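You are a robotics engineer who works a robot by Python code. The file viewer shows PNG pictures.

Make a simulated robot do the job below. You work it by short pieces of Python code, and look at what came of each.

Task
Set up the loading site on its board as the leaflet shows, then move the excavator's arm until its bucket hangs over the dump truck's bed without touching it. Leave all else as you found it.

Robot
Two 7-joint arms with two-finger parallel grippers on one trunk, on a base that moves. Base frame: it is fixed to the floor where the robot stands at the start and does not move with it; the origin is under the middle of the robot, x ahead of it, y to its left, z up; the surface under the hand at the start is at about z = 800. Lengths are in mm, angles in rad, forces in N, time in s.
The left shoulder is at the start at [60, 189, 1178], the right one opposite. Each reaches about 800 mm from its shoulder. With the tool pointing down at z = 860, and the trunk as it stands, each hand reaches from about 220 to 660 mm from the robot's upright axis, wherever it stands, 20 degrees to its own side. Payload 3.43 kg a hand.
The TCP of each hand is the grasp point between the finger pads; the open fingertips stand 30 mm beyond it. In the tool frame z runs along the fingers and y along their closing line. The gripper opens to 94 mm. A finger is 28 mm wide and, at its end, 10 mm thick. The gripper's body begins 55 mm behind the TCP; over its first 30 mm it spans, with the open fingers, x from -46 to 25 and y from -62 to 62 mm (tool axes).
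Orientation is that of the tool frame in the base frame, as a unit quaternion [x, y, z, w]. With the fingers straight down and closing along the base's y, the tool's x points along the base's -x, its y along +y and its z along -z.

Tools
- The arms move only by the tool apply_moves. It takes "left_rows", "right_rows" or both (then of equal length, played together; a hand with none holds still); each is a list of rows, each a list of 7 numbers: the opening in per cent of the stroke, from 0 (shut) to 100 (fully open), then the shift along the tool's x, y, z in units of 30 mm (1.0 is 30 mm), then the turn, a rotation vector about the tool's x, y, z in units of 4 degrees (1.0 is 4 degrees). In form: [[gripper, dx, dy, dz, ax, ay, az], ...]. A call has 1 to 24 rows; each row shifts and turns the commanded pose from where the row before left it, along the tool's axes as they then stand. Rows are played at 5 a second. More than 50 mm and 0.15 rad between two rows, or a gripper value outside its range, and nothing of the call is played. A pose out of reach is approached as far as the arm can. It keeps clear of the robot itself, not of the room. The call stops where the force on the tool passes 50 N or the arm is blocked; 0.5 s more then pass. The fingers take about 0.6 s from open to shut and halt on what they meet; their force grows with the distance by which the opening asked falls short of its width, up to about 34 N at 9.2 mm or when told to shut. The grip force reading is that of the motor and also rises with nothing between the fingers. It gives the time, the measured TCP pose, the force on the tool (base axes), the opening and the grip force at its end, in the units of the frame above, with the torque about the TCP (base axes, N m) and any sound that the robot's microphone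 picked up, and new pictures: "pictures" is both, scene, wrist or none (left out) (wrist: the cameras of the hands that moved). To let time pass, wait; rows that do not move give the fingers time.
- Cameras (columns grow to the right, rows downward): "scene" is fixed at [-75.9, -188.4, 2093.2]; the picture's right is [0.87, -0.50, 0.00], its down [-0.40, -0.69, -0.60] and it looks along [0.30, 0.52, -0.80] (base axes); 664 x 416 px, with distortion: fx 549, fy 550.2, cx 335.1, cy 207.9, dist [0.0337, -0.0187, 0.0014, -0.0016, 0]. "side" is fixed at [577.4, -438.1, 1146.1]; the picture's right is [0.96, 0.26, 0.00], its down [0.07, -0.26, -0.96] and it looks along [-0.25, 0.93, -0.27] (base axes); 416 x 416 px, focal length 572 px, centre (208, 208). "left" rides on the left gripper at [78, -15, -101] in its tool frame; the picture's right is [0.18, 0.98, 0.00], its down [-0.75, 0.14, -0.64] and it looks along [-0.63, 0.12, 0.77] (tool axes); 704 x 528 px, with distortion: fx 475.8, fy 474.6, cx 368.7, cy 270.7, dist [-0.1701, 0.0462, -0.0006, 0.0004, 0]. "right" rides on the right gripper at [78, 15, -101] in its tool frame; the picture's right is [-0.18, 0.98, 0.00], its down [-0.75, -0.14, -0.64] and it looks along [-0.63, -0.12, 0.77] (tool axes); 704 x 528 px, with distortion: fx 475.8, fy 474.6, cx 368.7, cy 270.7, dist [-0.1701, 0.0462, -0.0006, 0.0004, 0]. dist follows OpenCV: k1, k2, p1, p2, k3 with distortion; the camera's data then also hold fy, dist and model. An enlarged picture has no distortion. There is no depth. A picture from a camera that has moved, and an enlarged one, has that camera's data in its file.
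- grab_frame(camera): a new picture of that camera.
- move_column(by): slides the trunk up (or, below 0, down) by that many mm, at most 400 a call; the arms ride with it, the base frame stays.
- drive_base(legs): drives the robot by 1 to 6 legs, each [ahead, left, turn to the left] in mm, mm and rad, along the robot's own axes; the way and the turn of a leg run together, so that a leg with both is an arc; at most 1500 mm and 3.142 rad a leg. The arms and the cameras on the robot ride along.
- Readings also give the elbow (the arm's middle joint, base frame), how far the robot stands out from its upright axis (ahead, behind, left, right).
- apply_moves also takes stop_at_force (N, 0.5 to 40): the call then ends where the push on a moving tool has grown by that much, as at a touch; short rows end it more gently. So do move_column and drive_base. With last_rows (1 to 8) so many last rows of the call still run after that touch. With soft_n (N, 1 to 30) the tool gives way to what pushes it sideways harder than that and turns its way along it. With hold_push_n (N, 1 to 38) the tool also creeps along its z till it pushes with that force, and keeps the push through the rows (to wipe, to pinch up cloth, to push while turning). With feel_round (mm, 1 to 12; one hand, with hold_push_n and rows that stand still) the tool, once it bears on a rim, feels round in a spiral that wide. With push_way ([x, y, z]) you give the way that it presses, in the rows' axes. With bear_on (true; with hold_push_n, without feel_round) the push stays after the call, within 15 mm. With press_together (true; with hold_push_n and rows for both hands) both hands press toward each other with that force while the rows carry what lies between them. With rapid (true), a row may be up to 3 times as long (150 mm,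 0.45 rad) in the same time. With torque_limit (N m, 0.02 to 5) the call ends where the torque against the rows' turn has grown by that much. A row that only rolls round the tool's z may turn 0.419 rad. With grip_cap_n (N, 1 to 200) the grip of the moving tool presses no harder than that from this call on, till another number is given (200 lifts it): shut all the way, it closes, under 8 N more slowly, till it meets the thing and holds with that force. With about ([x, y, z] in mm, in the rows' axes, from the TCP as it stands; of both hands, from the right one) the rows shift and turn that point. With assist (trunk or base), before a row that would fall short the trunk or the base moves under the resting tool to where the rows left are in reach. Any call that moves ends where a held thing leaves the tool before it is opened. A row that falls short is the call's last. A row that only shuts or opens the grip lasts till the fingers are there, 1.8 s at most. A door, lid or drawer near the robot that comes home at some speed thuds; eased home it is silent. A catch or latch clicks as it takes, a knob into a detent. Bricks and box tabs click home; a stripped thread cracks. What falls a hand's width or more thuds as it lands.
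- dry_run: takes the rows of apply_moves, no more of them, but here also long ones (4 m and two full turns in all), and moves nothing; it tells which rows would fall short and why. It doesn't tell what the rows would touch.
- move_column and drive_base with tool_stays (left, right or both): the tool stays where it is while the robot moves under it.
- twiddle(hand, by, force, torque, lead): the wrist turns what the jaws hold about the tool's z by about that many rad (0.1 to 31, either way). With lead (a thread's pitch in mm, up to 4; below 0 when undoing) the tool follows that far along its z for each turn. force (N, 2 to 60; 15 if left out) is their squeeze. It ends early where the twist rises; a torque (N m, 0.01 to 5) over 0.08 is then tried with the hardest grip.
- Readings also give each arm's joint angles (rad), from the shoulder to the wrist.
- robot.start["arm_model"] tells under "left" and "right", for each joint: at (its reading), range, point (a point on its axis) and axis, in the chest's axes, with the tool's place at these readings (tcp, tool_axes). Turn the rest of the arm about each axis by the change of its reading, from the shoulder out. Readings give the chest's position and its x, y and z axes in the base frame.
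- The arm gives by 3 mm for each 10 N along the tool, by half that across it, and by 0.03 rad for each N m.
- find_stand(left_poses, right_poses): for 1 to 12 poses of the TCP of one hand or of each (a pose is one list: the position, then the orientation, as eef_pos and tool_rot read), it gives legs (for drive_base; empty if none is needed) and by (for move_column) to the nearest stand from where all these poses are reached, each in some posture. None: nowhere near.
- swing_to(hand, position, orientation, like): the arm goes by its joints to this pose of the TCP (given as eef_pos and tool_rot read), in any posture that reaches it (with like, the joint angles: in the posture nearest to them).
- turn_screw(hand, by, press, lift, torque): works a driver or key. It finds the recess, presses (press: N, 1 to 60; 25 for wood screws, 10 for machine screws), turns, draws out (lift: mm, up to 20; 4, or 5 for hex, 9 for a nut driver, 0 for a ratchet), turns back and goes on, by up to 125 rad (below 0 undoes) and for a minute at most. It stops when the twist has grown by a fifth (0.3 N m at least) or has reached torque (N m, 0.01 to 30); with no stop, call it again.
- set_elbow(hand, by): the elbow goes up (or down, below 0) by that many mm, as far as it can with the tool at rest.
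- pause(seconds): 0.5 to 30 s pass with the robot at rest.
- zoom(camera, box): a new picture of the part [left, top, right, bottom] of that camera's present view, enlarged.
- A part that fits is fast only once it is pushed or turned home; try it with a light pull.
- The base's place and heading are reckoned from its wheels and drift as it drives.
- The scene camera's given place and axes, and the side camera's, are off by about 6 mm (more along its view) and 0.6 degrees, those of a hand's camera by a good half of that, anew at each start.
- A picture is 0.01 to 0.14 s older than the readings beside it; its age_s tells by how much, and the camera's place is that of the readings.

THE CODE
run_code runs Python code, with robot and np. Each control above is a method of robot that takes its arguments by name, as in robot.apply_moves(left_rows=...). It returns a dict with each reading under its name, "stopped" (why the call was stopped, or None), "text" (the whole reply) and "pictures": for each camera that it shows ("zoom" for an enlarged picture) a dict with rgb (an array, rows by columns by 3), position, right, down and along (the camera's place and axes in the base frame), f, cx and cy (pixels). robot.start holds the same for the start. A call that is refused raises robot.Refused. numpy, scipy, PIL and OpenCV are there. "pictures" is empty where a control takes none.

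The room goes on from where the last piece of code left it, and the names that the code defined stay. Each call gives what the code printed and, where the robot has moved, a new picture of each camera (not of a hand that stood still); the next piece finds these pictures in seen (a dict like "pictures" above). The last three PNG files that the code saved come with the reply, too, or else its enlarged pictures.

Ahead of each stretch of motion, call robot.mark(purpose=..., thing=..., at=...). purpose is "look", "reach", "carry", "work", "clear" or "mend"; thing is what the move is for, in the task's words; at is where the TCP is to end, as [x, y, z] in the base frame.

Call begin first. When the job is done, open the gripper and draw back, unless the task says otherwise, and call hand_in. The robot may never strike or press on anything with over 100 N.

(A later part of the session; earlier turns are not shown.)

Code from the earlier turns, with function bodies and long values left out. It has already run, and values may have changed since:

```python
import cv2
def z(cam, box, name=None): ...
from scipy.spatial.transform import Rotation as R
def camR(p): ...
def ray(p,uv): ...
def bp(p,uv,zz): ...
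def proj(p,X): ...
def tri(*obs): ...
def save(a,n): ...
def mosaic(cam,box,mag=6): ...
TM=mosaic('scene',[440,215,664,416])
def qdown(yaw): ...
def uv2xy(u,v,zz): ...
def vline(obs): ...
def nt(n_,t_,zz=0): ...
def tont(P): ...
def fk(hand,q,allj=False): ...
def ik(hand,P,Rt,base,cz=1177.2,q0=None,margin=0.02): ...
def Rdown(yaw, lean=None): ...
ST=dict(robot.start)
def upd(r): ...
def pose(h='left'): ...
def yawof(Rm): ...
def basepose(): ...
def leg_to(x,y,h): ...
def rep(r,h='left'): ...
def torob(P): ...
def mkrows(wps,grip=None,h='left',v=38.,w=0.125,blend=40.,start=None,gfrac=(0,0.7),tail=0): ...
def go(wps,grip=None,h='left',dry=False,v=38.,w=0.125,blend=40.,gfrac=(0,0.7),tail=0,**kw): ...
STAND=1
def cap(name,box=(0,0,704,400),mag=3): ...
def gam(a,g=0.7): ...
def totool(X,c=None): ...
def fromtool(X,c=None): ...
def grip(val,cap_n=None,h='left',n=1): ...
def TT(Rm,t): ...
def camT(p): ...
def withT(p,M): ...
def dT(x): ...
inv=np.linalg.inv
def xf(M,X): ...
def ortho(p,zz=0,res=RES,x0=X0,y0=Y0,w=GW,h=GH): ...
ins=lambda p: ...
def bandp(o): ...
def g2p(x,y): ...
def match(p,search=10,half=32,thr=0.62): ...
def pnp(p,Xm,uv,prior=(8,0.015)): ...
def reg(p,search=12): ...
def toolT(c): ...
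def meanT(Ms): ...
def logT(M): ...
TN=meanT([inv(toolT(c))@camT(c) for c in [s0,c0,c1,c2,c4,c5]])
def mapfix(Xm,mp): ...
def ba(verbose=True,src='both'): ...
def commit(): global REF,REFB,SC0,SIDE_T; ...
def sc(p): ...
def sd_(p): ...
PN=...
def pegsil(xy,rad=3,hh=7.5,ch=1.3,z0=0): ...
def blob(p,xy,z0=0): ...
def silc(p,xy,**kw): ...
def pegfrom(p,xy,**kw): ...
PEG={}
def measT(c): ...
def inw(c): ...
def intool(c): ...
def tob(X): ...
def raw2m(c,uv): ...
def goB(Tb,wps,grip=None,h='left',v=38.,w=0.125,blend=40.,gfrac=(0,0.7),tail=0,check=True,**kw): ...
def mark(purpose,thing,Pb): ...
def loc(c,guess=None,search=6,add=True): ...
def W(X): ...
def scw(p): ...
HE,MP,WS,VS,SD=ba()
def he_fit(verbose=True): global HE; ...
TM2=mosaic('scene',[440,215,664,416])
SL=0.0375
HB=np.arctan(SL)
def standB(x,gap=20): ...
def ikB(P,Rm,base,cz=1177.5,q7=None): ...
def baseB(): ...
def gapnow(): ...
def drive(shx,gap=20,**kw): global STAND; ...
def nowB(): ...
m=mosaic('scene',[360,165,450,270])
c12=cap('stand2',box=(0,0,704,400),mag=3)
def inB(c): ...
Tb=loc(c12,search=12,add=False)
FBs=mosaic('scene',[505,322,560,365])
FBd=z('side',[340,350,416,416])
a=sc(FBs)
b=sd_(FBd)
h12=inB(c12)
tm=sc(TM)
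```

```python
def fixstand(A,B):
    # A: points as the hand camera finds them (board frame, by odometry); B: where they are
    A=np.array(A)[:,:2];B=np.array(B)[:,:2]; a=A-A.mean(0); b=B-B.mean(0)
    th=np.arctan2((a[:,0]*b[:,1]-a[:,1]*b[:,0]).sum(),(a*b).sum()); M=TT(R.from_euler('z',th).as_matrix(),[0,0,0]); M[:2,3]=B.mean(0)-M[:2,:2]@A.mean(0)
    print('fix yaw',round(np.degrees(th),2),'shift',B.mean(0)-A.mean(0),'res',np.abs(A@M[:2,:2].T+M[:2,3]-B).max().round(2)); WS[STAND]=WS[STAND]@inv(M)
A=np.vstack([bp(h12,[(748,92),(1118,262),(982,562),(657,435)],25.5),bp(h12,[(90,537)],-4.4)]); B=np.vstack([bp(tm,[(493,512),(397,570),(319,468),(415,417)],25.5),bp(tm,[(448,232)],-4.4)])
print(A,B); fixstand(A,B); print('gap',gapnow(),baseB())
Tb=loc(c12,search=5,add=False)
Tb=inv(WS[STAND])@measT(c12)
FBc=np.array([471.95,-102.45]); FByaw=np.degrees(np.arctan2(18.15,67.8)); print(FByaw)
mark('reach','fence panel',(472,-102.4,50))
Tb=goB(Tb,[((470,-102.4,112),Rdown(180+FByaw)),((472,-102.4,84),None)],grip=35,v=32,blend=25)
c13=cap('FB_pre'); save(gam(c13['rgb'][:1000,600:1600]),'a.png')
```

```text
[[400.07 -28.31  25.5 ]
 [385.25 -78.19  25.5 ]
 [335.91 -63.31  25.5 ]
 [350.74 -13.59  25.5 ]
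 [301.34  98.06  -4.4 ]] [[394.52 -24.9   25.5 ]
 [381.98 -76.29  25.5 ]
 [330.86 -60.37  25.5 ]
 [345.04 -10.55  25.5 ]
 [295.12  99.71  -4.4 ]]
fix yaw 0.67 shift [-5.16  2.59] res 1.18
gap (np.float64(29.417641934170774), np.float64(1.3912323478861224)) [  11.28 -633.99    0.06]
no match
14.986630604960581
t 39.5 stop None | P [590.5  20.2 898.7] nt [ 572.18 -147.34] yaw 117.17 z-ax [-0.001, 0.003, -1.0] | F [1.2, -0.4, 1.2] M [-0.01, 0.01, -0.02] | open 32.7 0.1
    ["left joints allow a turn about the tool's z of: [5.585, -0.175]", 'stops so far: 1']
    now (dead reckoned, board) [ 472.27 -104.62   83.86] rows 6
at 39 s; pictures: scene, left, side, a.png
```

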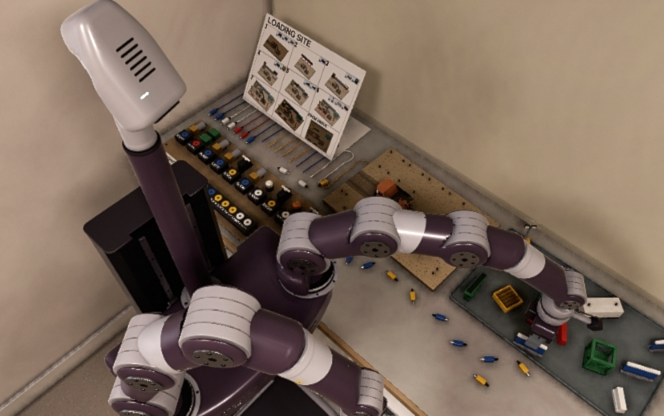

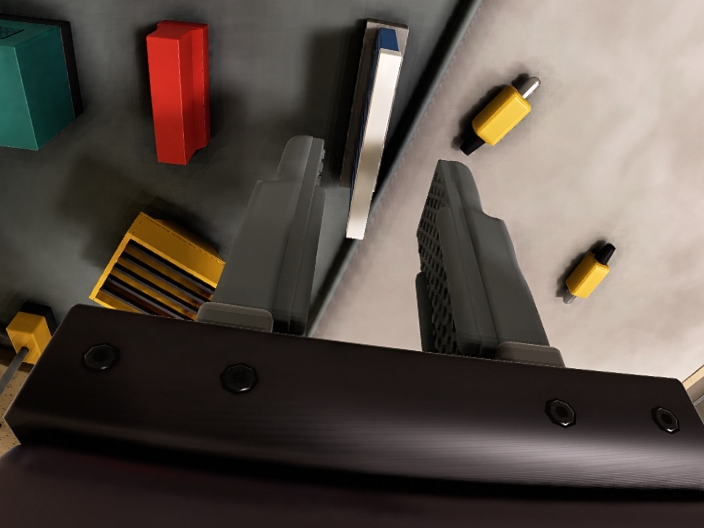

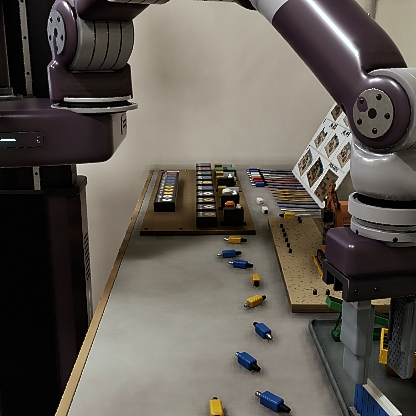

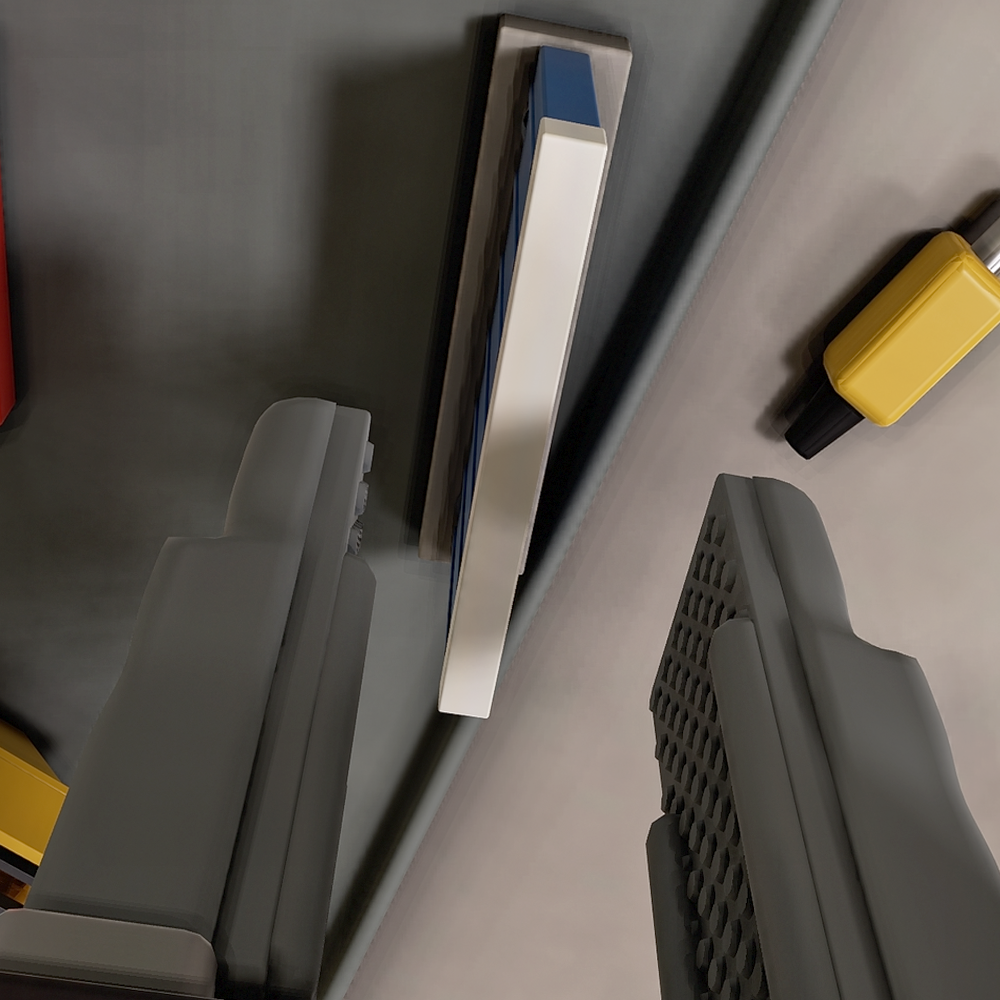

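```python
def rect(c,uvs,zz,off=(0,0)):
    # corners in order: near-left, near-right, far-right, far-left of the picture (near = top of the picture)
    X=bp(inB(c),np.array(uvs,float)+off,zz); ctr=X.mean(0)
    d1=(X[3]-X[0])+(X[2]-X[1]); d2=(X[1]-X[0])+(X[2]-X[3])
    y1=np.degrees(np.arctan2(d1[1],d1[0]))%360; y2=(np.degrees(np.arctan2(d2[1],d2[0]))-90)%360
    print('centre',ctr,'len',round(np.linalg.norm(d1)/2,2),'wid',round(np.linalg.norm(d2)/2,2),'yaw',round(y1,2),round(y2,2)); return ctr,y1,y2
ctr,y1,_=rect(c13,[(539,133),(607,145),(488,718),(438,711)],34,(600,0))
print(bp(inB(c13),np.array([(499,26),(632,52),(521,574),(420,558)])+(600,0),-4.4))
Tb=inv(WS[STAND])@measT(c13); print(Tb[:3,3],yawof(Tb[:3,:3]))
```

```text
centre [ 472.4  -102.56   34.  ] len 70.23 wid 6.61 yaw 195.44 195.99
[[ 504.95  -85.31   -4.4 ]
 [ 509.21 -100.65   -4.4 ]
 [ 439.95 -119.44   -4.4 ]
 [ 435.91 -104.71   -4.4 ]]
[ 471.73 -104.47   83.75] -165.05020414324073
at 39 s; pictures: none, as the robot has not moved
```

```python
print({k:PEG[k].round(1).tolist() for k in PN[:8]})
mark('reach','fence panel',(472.4,-102.6,50))
Tb=goB(Tb,[((472.4,-102.6,68),Rdown(195.45)),((472.4,-102.6,50),None)],grip=22,v=16,blend=6)
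r=grip(0,20)
c14=cap('FB_grip'); 
Tb=inv(WS[STAND])@measT(c14)
ctr,y1,_=None,None,None
save(gam(c14['rgb'][:900,700:1500]),'a.png')
Rf=Rdown(180,(90,4))
rows=mkrows([(Tb[:3,3]+[0,0,65],Tb[:3,:3]),((330,-70,125),Rdown(190)),((180,-25,120),Rdown(185)),((66.2,126,84),Rf)],start=(Tb[:3,3],Tb[:3,:3]),v=40,blend=60)
print(len(rows),robot.dry_run(left_rows=rows)['text'])
```

```text
{'f1a': [-193.8, 132.1], 'f1b': [-141.8, 132.2], 'f2a': [-115.8, 132.3], 'f2b': [-63.8, 132.3], 'f3a': [-37.8, 132.4], 'f3b': [14.2, 132.5], 'f4a': [40.2, 132.5], 'f4b': [92.2, 132.5]}
t 41.0 stop None | P [596.4  20.5 863.4] nt [ 577.92 -148.72] yaw 117.74 z-ax [-0.002, 0.001, -1.0] | F [-0.3, -0.6, -0.8] M [-0.01, 0.03, -0.01] | open 20.6 0.1
    ["left joints allow a turn about the tool's z of: [5.585, -0.175]", 'stops so far: 1']
    now (dead reckoned, board) [472.73 -98.6   48.46] rows 5
t 42.7 stop None | P [596.1  20.9 863.3] nt [ 577.75 -148.25] yaw 117.74 z-ax [0.0, -0.0, -1.0] | F [0.3, 0.3, 0.3] M [0.07, 0.02, 0.02] | open 5.1 21.3
    ["left joints allow a turn about the tool's z of: [5.585, -0.175]", 'stops so far: 1']
16 every row is in reach
at 43 s; pictures: scene, left, side, a.png
```

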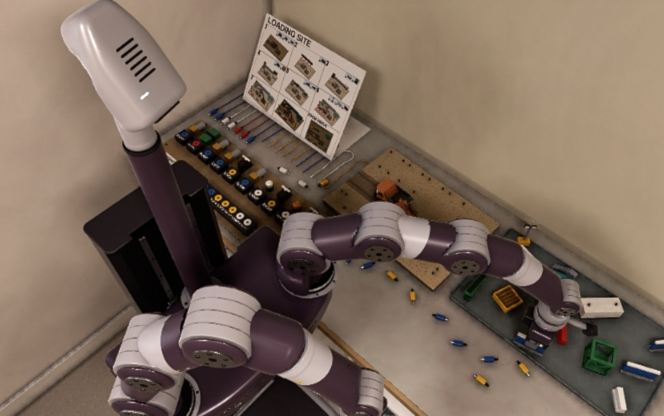

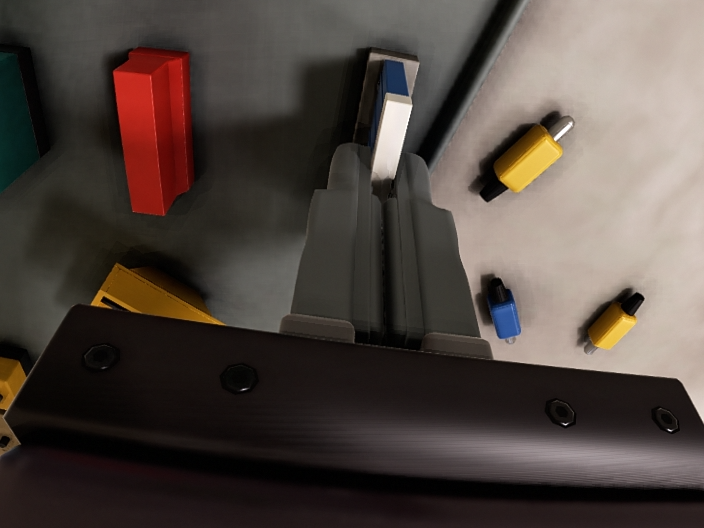

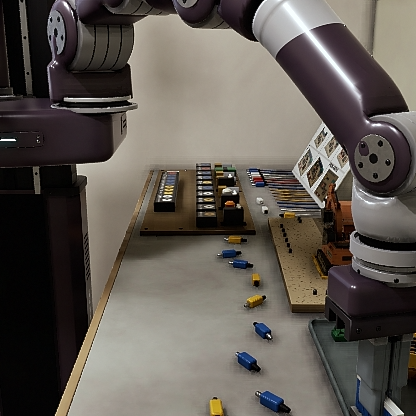

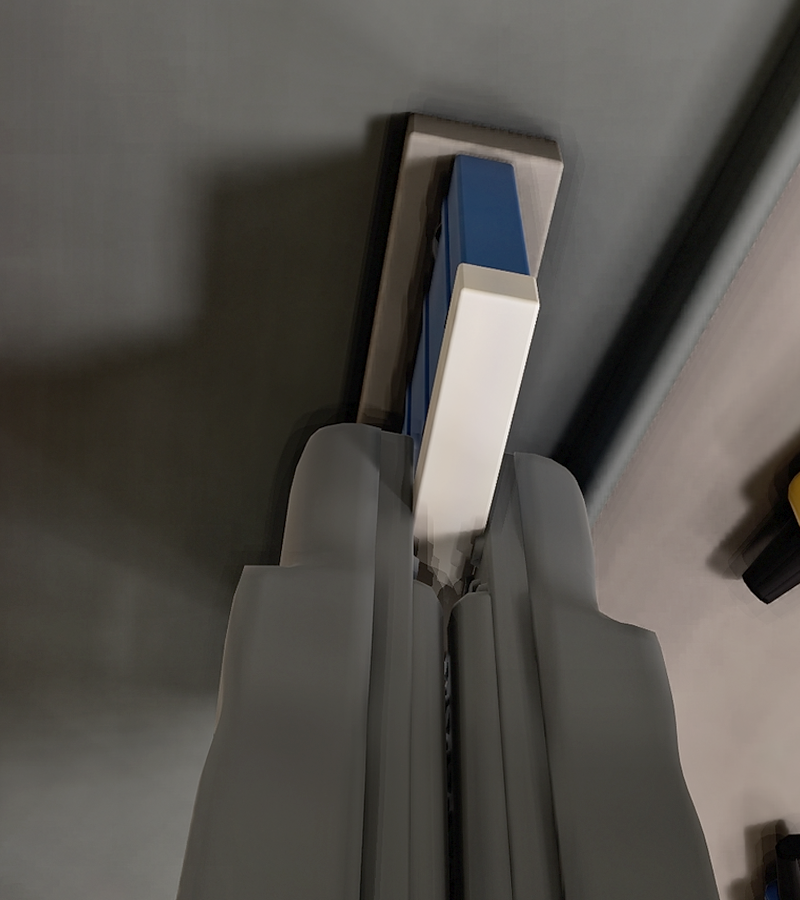

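```python
for c in (c12,c13,c14):
    Wi=inv(WS[c['stand']]); print(c['name'],(Wi@toolT(c))[:3,3],(Wi@camT(c)@inv(TN))[:3,3],c['base'])
print(ST['chest position'],ST['left_joint angles'])
FBs2=mosaic('scene',[505,322,560,365]); FBd2=z('side',[340,350,416,416])
save(np.hstack([cv2.resize(gam(FBs['rgb']),None,fx=2,fy=2),cv2.resize(gam(FBs2['rgb']),None,fx=2,fy=2)]),'a.png')
save(np.hstack([gam(FBd['rgb']),gam(FBd2['rgb'])]),'b.png')
print(bp(intool(c14),np.array([(455,292),(540,306)])+(700,0),14.6),bp(intool(c14),np.array([(409,130),(564,163)])+(700,0),53))
```

```text
stand2 [374.04 -77.3  125.81] [373.44 -76.5  125.29] [-24.1 359.2  -1.3]
FB_pre [ 472.58 -105.03   84.16] [ 470.87 -103.9    83.35] [-24.1 359.2  -1.3]
FB_grip [473.07 -99.38  48.76] [472.28 -99.06  49.4 ] [-24.1 359.2  -1.3]
[-21.4, 360.2, 1175.4] [0.625, 1.138, 0.363, 0.766, -0.003, 0.869, 2.724]
[[33.81 -3.84 14.6 ]
 [33.95  3.05 14.6 ]] [[35.16 -8.05 53.  ]
 [34.95  7.81 53.  ]]
at 43 s; pictures: a.png, b.png
```

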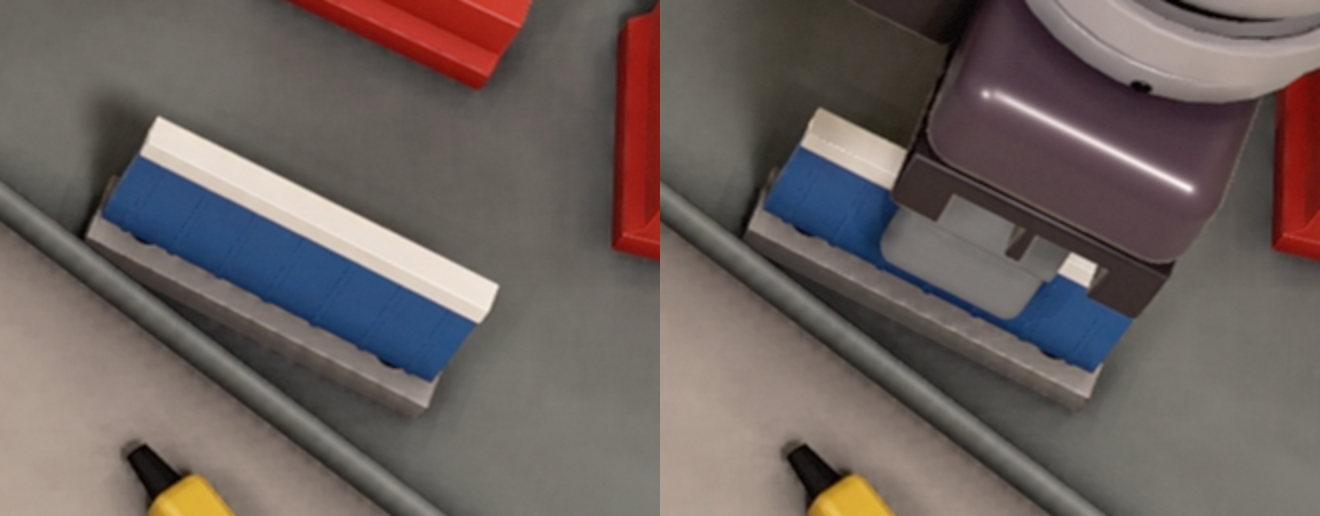

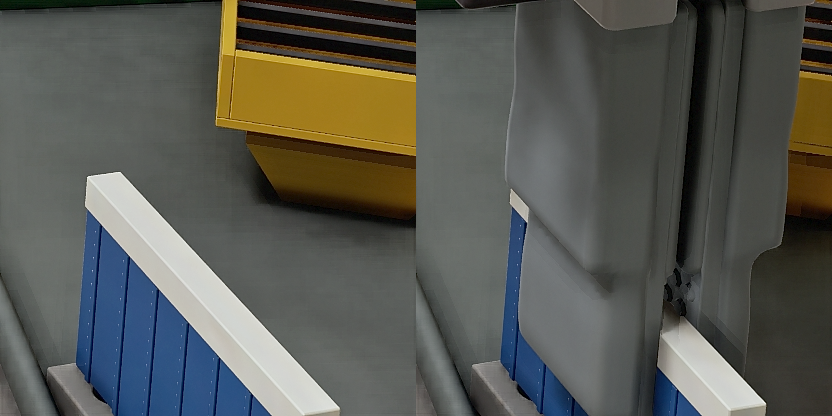

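```python
mark('carry','fence panel',(65.2,128,62.6))
Tb=goB(Tb,[(Tb[:3,3]+[0,0,65],Tb[:3,:3]),((330,-70,125),Rdown(190)),((180,-25,120),Rdown(185)),((67.2,126.5,82),Rf)],v=40,blend=60)
c15=cap('FB_over'); Tb=loc(c15,search=12)
save(gam(c15['rgb'][:900,700:1500]),'a.png')
```

```text
t 46.4 stop None | P [730.8 466.8 897.2] nt [832.86 241.47] yaw 102.59 z-ax [0.064, 0.013, -0.998] | F [0.0, -0.3, 0.0] M [-0.01, -0.03, 0.0] | open 5.1 21.2
    ["left joints allow a turn about the tool's z of: [4.538, -1.396]", 'stops so far: 1']
    now (dead reckoned, board) [ 65.51 126.99  83.16] rows 16
loc FB_over 127 0.25 tool [ 66.42 127.32  82.51] yaw -179.87 z-ax [0.004, 0.062, -0.998] | guess off [ 0.31  1.02 -0.46]
at 46 s; pictures: scene, left, side, a.png
```

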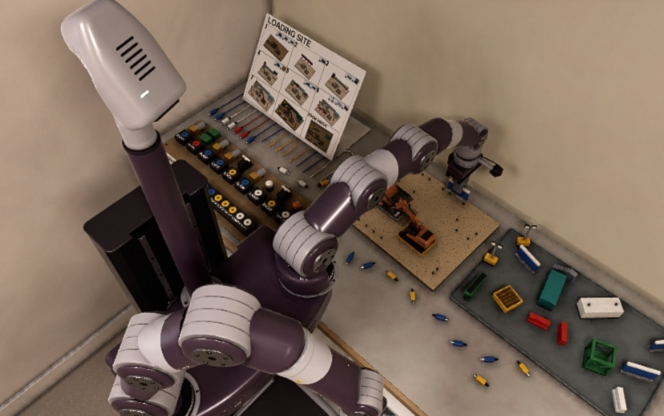

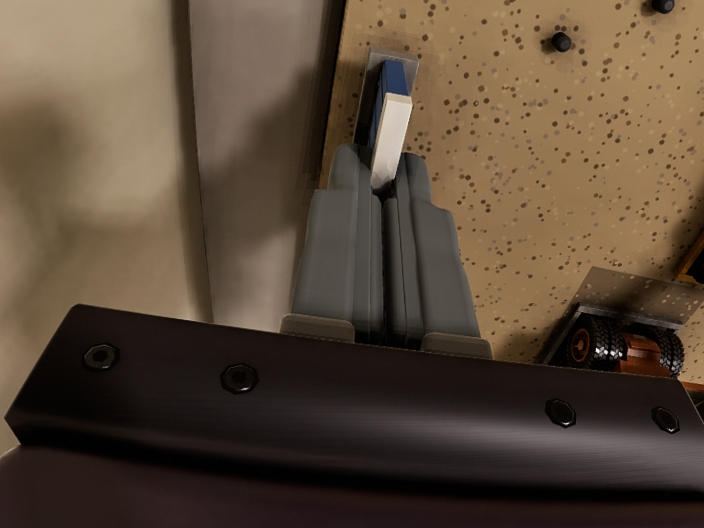

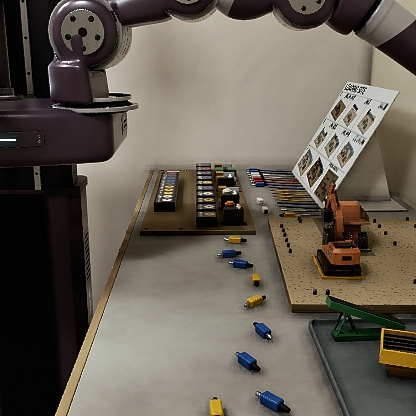

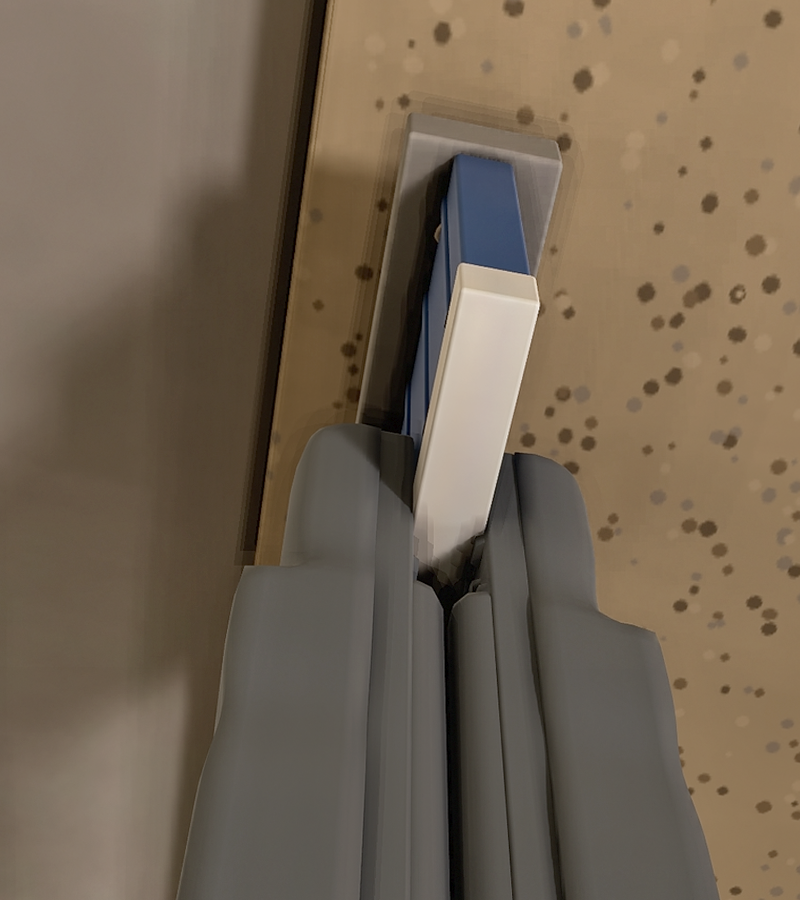

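```python
def seat(Tb,Pt,target,Rm=None,z_mid=10,z_end=-1.0,force=7,v=4,**kw):
    # Pt: the part's seat point in the tool frame; target: where it is to end (board frame)
    Rm=Tb[:3,:3] if Rm is None else Rm
    print('seat point now',xf(Tb,Pt)); t=np.array(target,float)-Rm@np.array(Pt,float)
    return goB(Tb,[(t+[0,0,z_mid],Rm),(t+[0,0,z_end],None)],v=v,blend=1,stop_at_force=force,check=False,**kw)
Pf=np.array([-1.0,-0.1,62.6])
Tb=seat(Tb,Pf,(66.2,132.5,0),Rm=R.from_euler('z',-0.1,degrees=True).as_matrix()@Tb[:3,:3])
c16=cap('FB_down'); Tb=loc(c16); print('seat',xf(Tb,Pf))
save(gam(c16['rgb'][:900,700:1500]),'a.png')
m=mosaic('scene',[435,165,490,215]); save(cv2.resize(gam(m['rgb'],0.6),None,fx=2.5,fy=2.5,interpolation=cv2.INTER_CUBIC),'b.png')
```

```text
seat point now [ 65.69 131.29  20.03]
t 48.8 stop None | P [731.7 466.5 876.3] nt [833.64 240.93] yaw 102.02 z-ax [0.068, 0.014, -0.998] | F [1.5, 0.4, 0.5] M [0.1, -0.14, 0.07] | open 5.1 21.4
    ["left joints allow a turn about the tool's z of: [4.538, -1.396]", 'stops so far: 1']
    now (dead reckoned, board) [ 66.97 128.06  61.6 ] rows 8
loc FB_down 106 0.23 tool [ 66.83 129.12  61.85] yaw 179.63 z-ax [0.002, 0.063, -0.998] | guess off [ 0.47  2.59 -0.32]
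seat [ 65.99 133.16  -0.62]
at 49 s; pictures: scene, left, side, a.png, b.png
```

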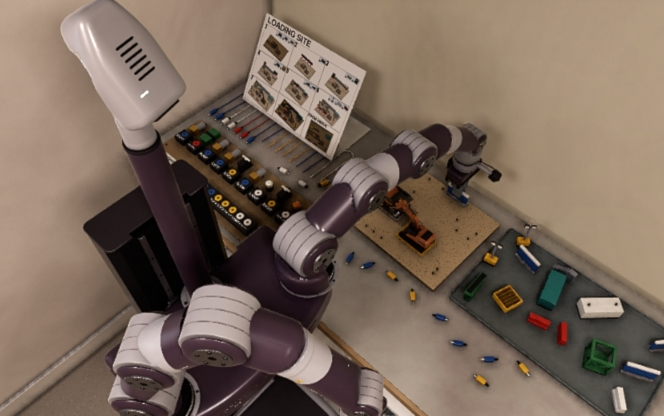

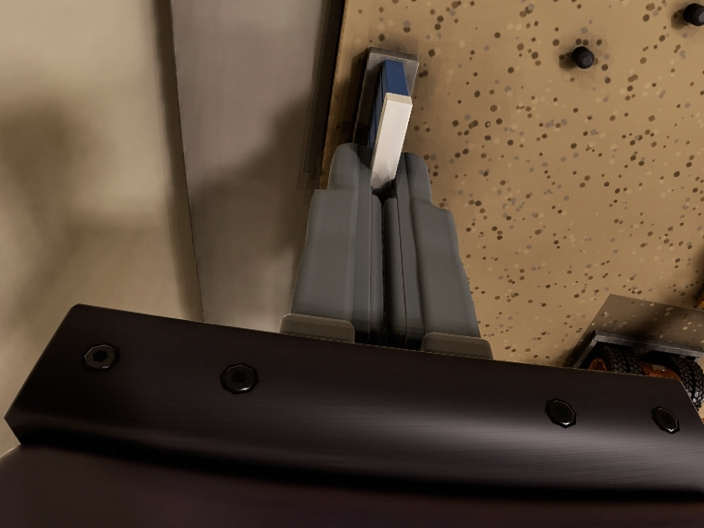

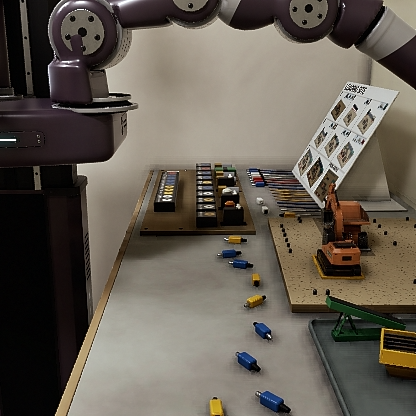

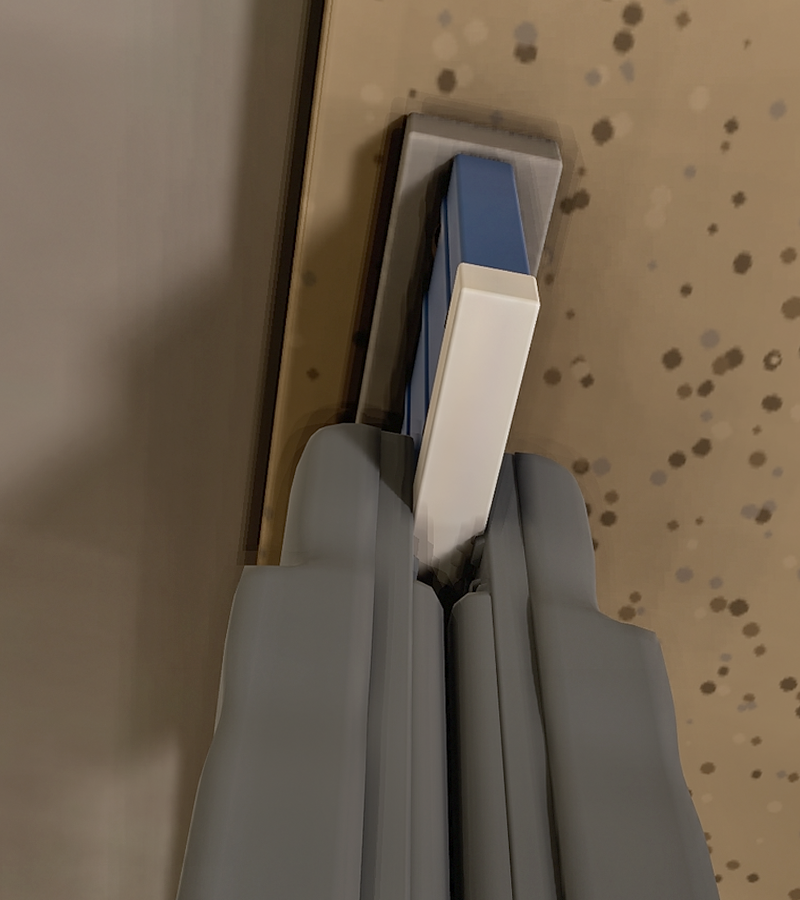

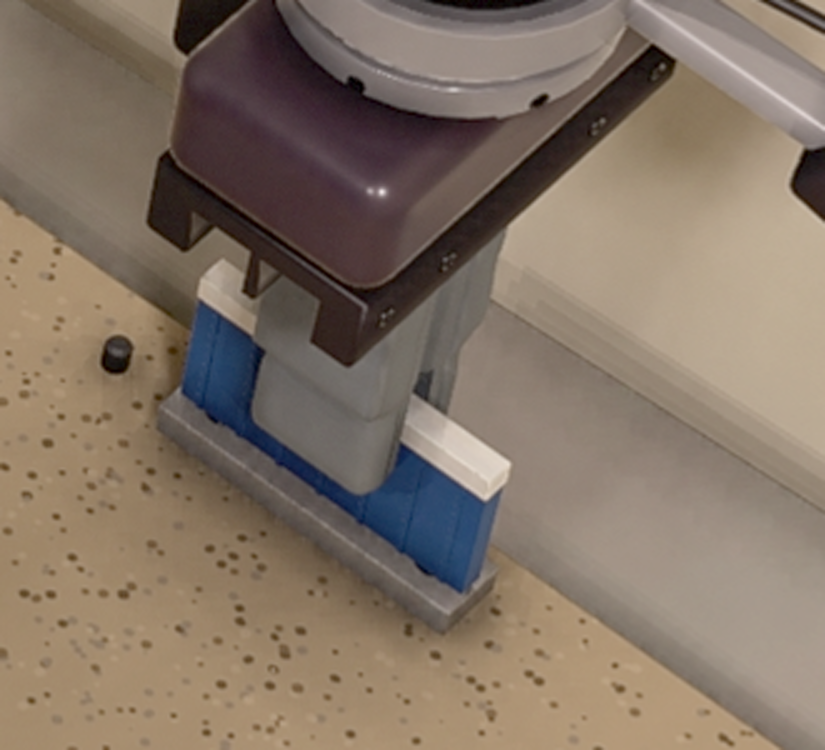

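```python
mark('work','fence panel',(66.8,129,60))
Tb=goB(Tb,[(Tb[:3,3]+[0,-0.4,-4.5],None)],v=1.5,stop_at_force=7,check=False)
c17=cap('FB_home'); Tb=loc(c17); print('seat',xf(Tb,Pf))
save(gam(np.hstack([c16['rgb'][50:500,1000:1400],c17['rgb'][50:500,1000:1400]])),'a.png')
```

```text
t 50.4 stop stopped in row 5 (left hand): the force on the tool changed by as much as was asked; the commanded pose now lies on the row's line, as far along as the tool got | P [731.6 466.  876.2] nt [833.41 240.48] yaw 102.02 z-ax [0.069, 0.016, -0.997] | F [1.4, 1.4, 0.5] M [0.0, -0.06, 0.03] | open 5.1 20.9
    ["left joints allow a turn about the tool's z of: [4.538, -1.396]", 'stops so far: 1', "stopped in row 5 (left hand): the force on the tool changed by as much as was asked; the commanded pose now lies on the row's line, as far along as the tool got"]
    now (dead reckoned, board) [ 67.3  128.92  61.75] rows 6
loc FB_home 106 0.26 tool [ 67.41 128.39  61.8 ] yaw 179.73 z-ax [-0.0, 0.069, -0.998] | guess off [ 0.83  1.32 -0.42]
seat [ 66.39 132.82  -0.65]
at 50 s; pictures: scene, side, a.png
```

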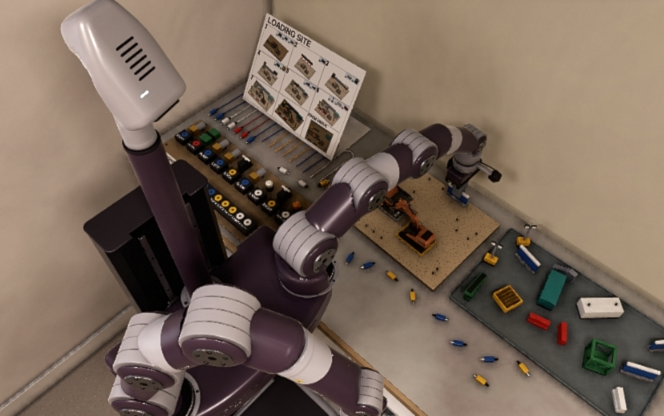

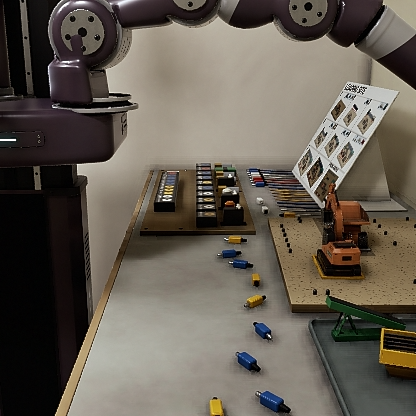

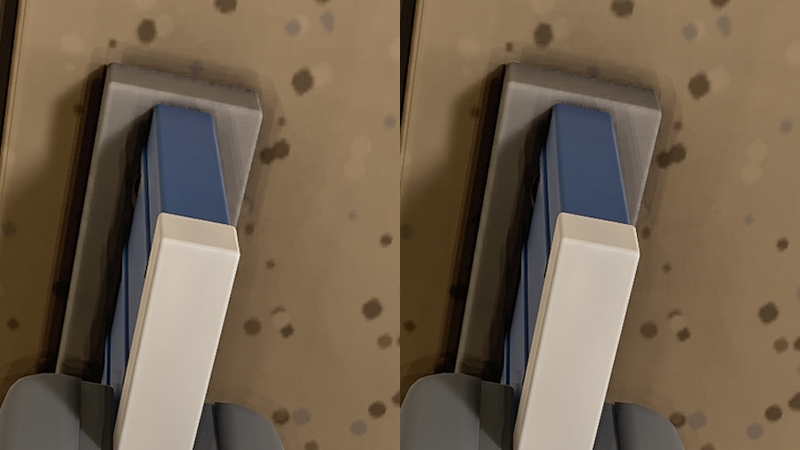

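```python
from scipy.ndimage import map_coordinates
from scipy.optimize import minimize
def rectpts(L,Wd,zz): return np.array([[-L/2,-Wd/2,zz],[L/2,-Wd/2,zz],[L/2,Wd/2,zz],[-L/2,Wd/2,zz]])
def rectedges(L,Wd,zz): P=rectpts(L,Wd,zz); return [(P[i],P[(i+1)%4]) for i in range(4)]
def poseM(x,y,yaw,zz=0): return TT(R.from_euler('z',yaw,degrees=True).as_matrix(),[x,y,zz])
def fit_edges(p,edges,x0,rng=(7,7,4),free_z=False,verbose=True):
    im=np.sqrt(p['rgb'].astype(np.float32))
    Pts=[];Tg=[]
    for a,b in edges:
        n=max(6,int(np.linalg.norm(b-a)/1.5))
        for s in np.linspace(0.06,0.94,n): Pts.append(a+(b-a)*s); Tg.append((b-a)/np.linalg.norm(b-a))
    Pts=np.array(Pts);Tg=np.array(Tg); wts=np.ones(len(Pts))
    def grads(sig):
        g=cv2.GaussianBlur(im,(0,0),sig); return cv2.Sobel(g,cv2.CV_32F,1,0)*sig/8,cv2.Sobel(g,cv2.CV_32F,0,1)*sig/8
    def score(x,G):
        M=poseM(*x); uv=proj(p,xf(M,Pts)); t=proj(p,xf(M,Pts+Tg))-uv; t/=np.linalg.norm(t,axis=1)[:,None]
        mx=uv[:,0].astype(np.float32)[None]; my=uv[:,1].astype(np.float32)[None]
        gx=cv2.remap(G[0],mx,my,cv2.INTER_LINEAR)[0]; gy=cv2.remap(G[1],mx,my,cv2.INTER_LINEAR)[0]
        return np.mean(np.sqrt(np.linalg.norm(gx*-t[:,1:2]+gy*t[:,0:1],axis=1)))
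    ppm=np.linalg.norm(proj(p,[x0[0],x0[1],Pts[:,2].mean()])-proj(p,np.array([x0[0],x0[1],Pts[:,2].mean()])+np.array(p['right'])))
    G=grads(max(1.2,0.6*ppm)); best=[]
    for dx in np.arange(-rng[0],rng[0]+.1,1.):
        for dy in np.arange(-rng[1],rng[1]+.1,1.):
            for da in np.arange(-rng[2],rng[2]+.1,2.): x=np.array(x0[:3])+[dx,dy,da]; best.append((score(x,G),tuple(x)))
    best.sort(reverse=True); G=grads(1.3); res=[]
    for _,x in best[:6]:
        x=np.r_[x,0] if free_z else np.array(x); n=len(x)
        s=minimize(lambda x:-score(x,G),x,method='Nelder-Mead',options=dict(initial_simplex=np.vstack([x,x+0.4*np.eye(n)]),xatol=0.02,fatol=1e-5)); res.append((-s.fun,tuple(s.x)))
    res.sort(reverse=True); x=np.array(res[0][1])
    if verbose: print('fit',x,'score',round(res[0][0],2),'moved',x[:3]-np.array(x0[:3]))
    return x
def overlay(p,edges,M,name,pad=70,scale=None,g=0.65,ret=False):
    uv=np.vstack([proj(p,xf(M,np.array(e))) for e in edges]); H,Wd=p['rgb'].shape[:2]
    l,t=np.maximum(uv.min(0)-pad,0).astype(int); r_,b=np.minimum(uv.max(0)+pad,[Wd,H]).astype(int)
    if scale is None: scale=min(3,640/max(r_-l,b-t))
    im=cv2.resize(gam(p['rgb'][t:b,l:r_],g),None,fx=scale,fy=scale,interpolation=cv2.INTER_CUBIC)
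    for e in edges:
        a=(proj(p,xf(M,np.array(e)))-[l,t]+0.5)*scale-0.5
        for s in np.linspace(0,1,14): cv2.circle(im,tuple(np.int32(np.round((a[0]+(a[1]-a[0])*s)*16))),20,(255,0,255),-1,cv2.LINE_AA,4)
    if ret: return im
    save(im,name)
FE=rectedges(70.2,6.5,34)
tm2=sc(TM2)
X=bp(tm,[(490,177),(478,186),(588,302),(598,294)],34); print(X); FA=fit_edges(tm2,FE,[*X.mean(0)[:2],-13],rng=(3,3,4))
X=bp(tm,[(1114,870),(1110,882),(1301,940),(1304,927)],34); print(X); FC=fit_edges(tm2,FE,[*X.mean(0)[:2],30],rng=(3,3,4))
X=bp(tm,[(1277,745),(1281,757),(1331,741),(1331,754)],34); print(X)
d=(X[2]+X[3]-X[0]-X[1])[:2]; d/=np.linalg.norm(d); FD=np.r_[(X[0]+X[1])[:2]/2+35*d,np.degrees(np.arctan2(d[1],d[0]))]; print('FD',FD)
def vert(p,uv_top,xy):
    v=ray(p,uv_top)[0]; o=np.array(p['position']); t=(np.array(xy)-o[:2])@v[:2]/(v[:2]@v[:2]); return (o+v*t)[2]
for nm,(cs_,top) in dict(A=([(283,226),(347,258),(326,283),(262,250)],(337,176)),B=([(465,130),(534,133),(537,163),(458,160)],(541,66))).items():
    for zz in [8,12]: c_=bp(tm,cs_,zz); print(nm,zz,c_.mean(0),'top',vert(tm,top,c_.mean(0)[:2]))
overlay(tm2,FE,poseM(*FA),'a.png')
```

```text
[[298.48 110.21  34.  ]
 [297.49 102.28  34.  ]
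 [365.88  85.82  34.  ]
 [366.66  92.45  34.  ]]
fit [331.5   99.12 -14.34] score 1.52 moved [-0.63  1.43 -1.34]
[[653.91  12.13  34.  ]
 [655.22   6.52  34.  ]
 [718.04  37.86  34.  ]
 [716.44  43.57  34.  ]]
fit [685.99  26.    26.39] score 1.51 moved [ 0.09  0.98 -3.61]
[[673.82 106.81  34.  ]
 [677.34 103.14  34.  ]
 [688.1  123.9   34.  ]
 [690.67 118.64  34.  ]]
FD [698.2  131.68  49.72]
A 8 [258.97  34.52   8.  ] top 72.11748941188876
A 12 [259.83  31.83  12.  ] top 75.91540405889737
B 8 [286.71 146.64   8.  ] top 73.48172658026851
B 12 [287.48 143.6   12.  ] top 77.27534142776426
at 50 s; pictures: a.png
```

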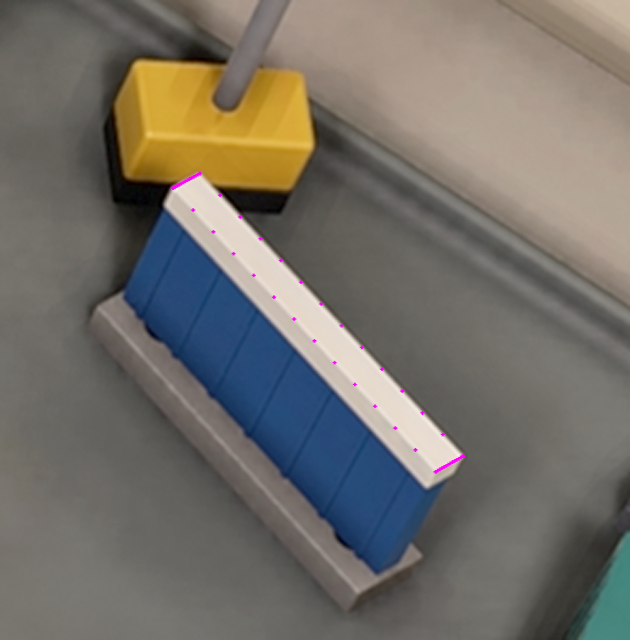

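```python
mark('clear','fence panel',(80,100,118))
r=grip(30)
Tb=goB(Tb,[(Tb[:3,3]+[0,-2,32],Tb[:3,:3]),((85,98,118),Rdown(170))],v=30,blend=18)
he_fit(False)
mark('reach','fence panel',(FA[0],FA[1],50))
r=drive(225,gap=33)
Tb=nowB(); print(Tb[:3,3])
Tb=goB(Tb,[((FA[0]-4,FA[1],115),Rdown(180+FA[2])),((FA[0],FA[1],80),None)],v=32,blend=22)
c18=cap('FA_pre'); x=fit_edges(inB(c18),FE,FA); overlay(inB(c18),FE,poseM(*x),'a.png')
m=mosaic('scene',[435,165,490,215]); save(cv2.resize(gam(m['rgb'],0.6),None,fx=2,fy=2,interpolation=cv2.INTER_CUBIC),'b.png')
```

```text
t 50.9 stop None | P [730.5 464.6 876.2] nt [831.95 239.45] yaw 102.03 z-ax [0.066, 0.018, -0.998] | F [0.3, 0.2, 0.0] M [0.01, 0.01, -0.01] | open 28.3 0.2
    ["left joints allow a turn about the tool's z of: [4.538, -1.396]", 'stops so far: 1']
t 52.3 stop None | P [704.9 440.1 932.6] nt [800.48 223.17] yaw 92.43 z-ax [-0.001, -0.001, -1.0] | F [0.8, 1.0, 0.1] M [-0.02, -0.02, 0.02] | open 28.3 0.1
    ["left joints allow a turn about the tool's z of: [4.363, -1.571]", 'stops so far: 1']
    now (dead reckoned, board) [ 85.7   98.13 118.24] rows 5
leg [164.59  -7.1   -0.02] stop None t 54.2 base [ 170.26 -630.05    0.04] gap,head [31.44 -0.09] out [406.0, 259.0, 777.0, 278.0] chest z 1175.5
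['stops so far: 1']
[264.21  95.87 119.68]
t 55.5 stop None | P [758.8 203.  890.8] nt [785.24 -19.5 ] yaw 88.06 z-ax [0.0, 0.003, -1.0] | F [-0.2, -1.0, 0.1] M [0.01, 0.02, -0.02] | open 28.3 0.1
    ["left joints allow a turn about the tool's z of: [4.538, -1.396]", 'stops so far: 1']
    now (dead reckoned, board) [330.02  98.42  76.49] rows 5
fit [333.85  98.21 -14.2 ] score 1.32 moved [ 2.35 -0.91  0.15]
at 55 s; pictures: scene, right, left, side, a.png, b.png
```

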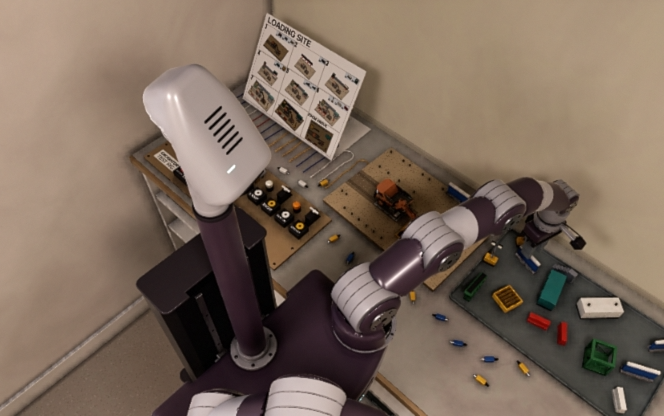

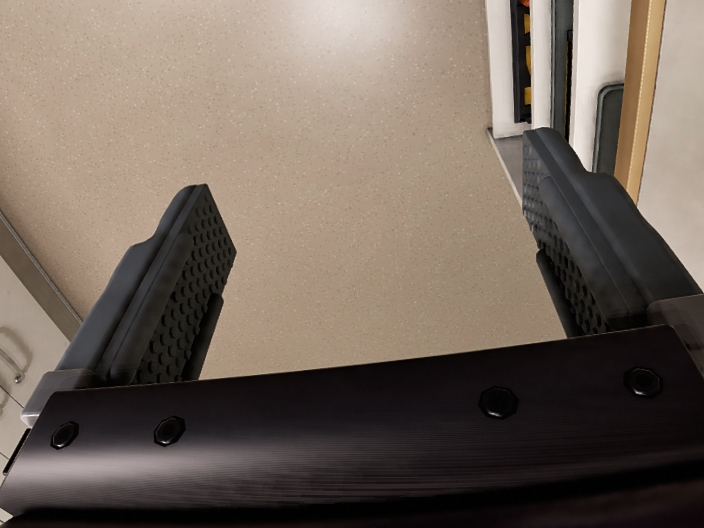

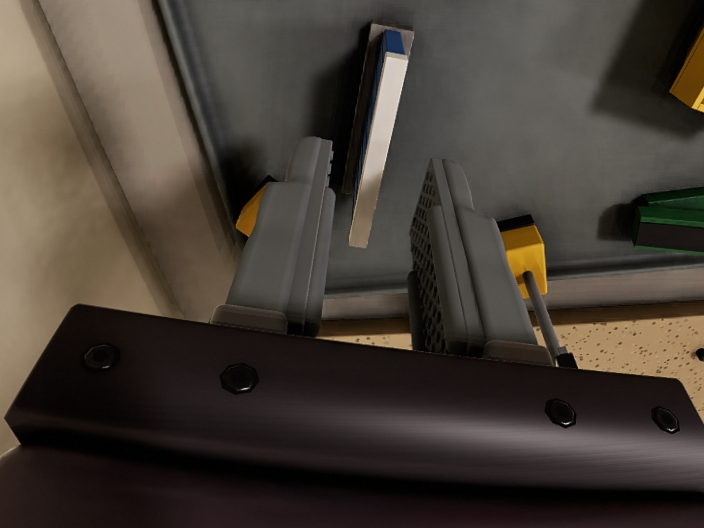

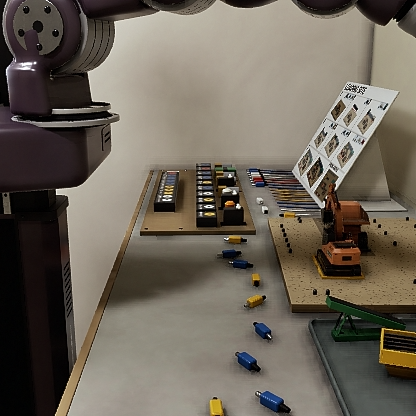

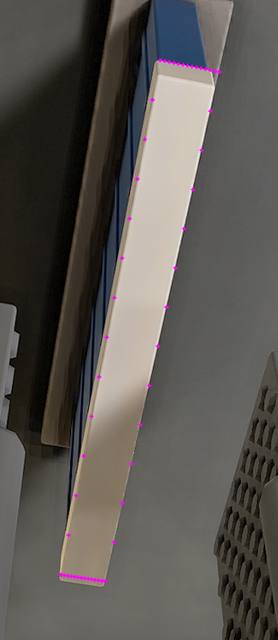

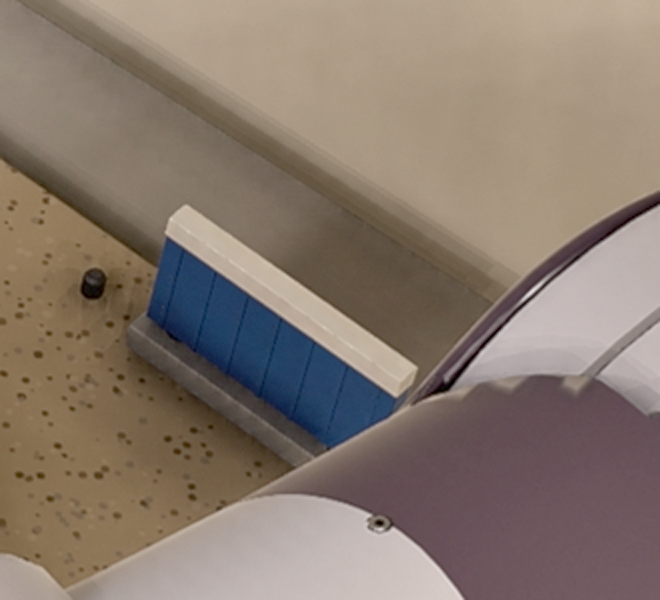

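```python
A3=lambda *a:np.array(a,float)
def fence_edges(z0=0,near=False):
    Hh=47.2; E=[]
    x0=17 if near else -35.1
    for s in(-1,1): E.append((A3(x0,s*3.25,Hh+z0),A3(35.1,s*3.25,Hh+z0)))
    for zz in(Hh,Hh-5.9): E+= [(A3(35.1,-3.25,zz+z0),A3(35.1,3.25,zz+z0))]*2
    if not near: E+=[(A3(-35.1,-3.25,Hh+z0),A3(-35.1,3.25,Hh+z0))]*2
    for zz in(8.8,0): E.append((A3(36,-8,zz+z0),A3(36,8,zz+z0)))
    E.append((A3(10,8,8.8+z0),A3(36,8,8.8+z0))); E.append((A3(25,-8,8.8+z0),A3(36,-8,8.8+z0)))
    return E
FLIP=np.diag([1.,-1,-1,1])
def inhand(c,edges,zt,x0=(0,0,0),rng=(4,1,0),name='a.png',free_z=True):
    # edges: model with its seat at z=0, near end at +x. zt: guess of the seat's tool z. Gives the seat point in the tool frame.
    p=withT(c,TT(np.eye(3),[0,0,zt])@FLIP@HE); x=fit_edges(p,edges,x0,rng=rng,free_z=free_z,verbose=False)
    if name: overlay(p,edges,poseM(*x),name)
    Pt=A3(x[0],-x[1],zt-(x[3] if free_z else 0)); print('in hand',Pt,'yaw',round(x[2],2)); return Pt,x[2]
print('first fence again:'); inhand(c14,fence_edges(near=True),62)
x=fit_edges(inB(c18),fence_edges(-13.2),FA,free_z=True)
Tb=inv(WS[STAND])@measT(c18)
Tb=goB(Tb,[((x[0],x[1],66+x[3]),Rdown(180+x[2])),((x[0],x[1],49.5+x[3]),None)],grip=22,v=14,blend=6)
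r=grip(0,20)
c19=cap('FA_grip'); Tb=inv(WS[STAND])@measT(c19)
Pf,dy=inhand(c19,fence_edges(near=True),Tb[2,3]+13.2)
```

```text
first fence again:
in hand [-1.01 -0.34 61.93] yaw -0.13
fit [332.22  98.55 -14.15  -0.77] score 1.33 moved [ 0.72 -0.57  0.19]
t 56.8 stop None | P [761.1 199.7 865.1] nt [786.52 -23.32] yaw 88.54 z-ax [0.001, 0.001, -1.0] | F [-0.5, -0.6, 0.4] M [-0.02, 0.06, 0.0] | open 21.1 0.1
    ["left joints allow a turn about the tool's z of: [4.538, -1.396]", 'stops so far: 1']
    now (dead reckoned, board) [333.97 100.45  50.74] rows 4
t 58.5 stop None | P [760.7 199.9 865.4] nt [786.19 -23.01] yaw 88.62 z-ax [0.003, -0.0, -1.0] | F [0.1, -0.9, -0.1] M [0.07, 0.02, 0.02] | open 5.1 21.1
    ["left joints allow a turn about the tool's z of: [4.538, -1.396]", 'stops so far: 1']
in hand [-1.   -0.3  62.57] yaw -0.04
at 59 s; pictures: scene, left, side, a.png
```

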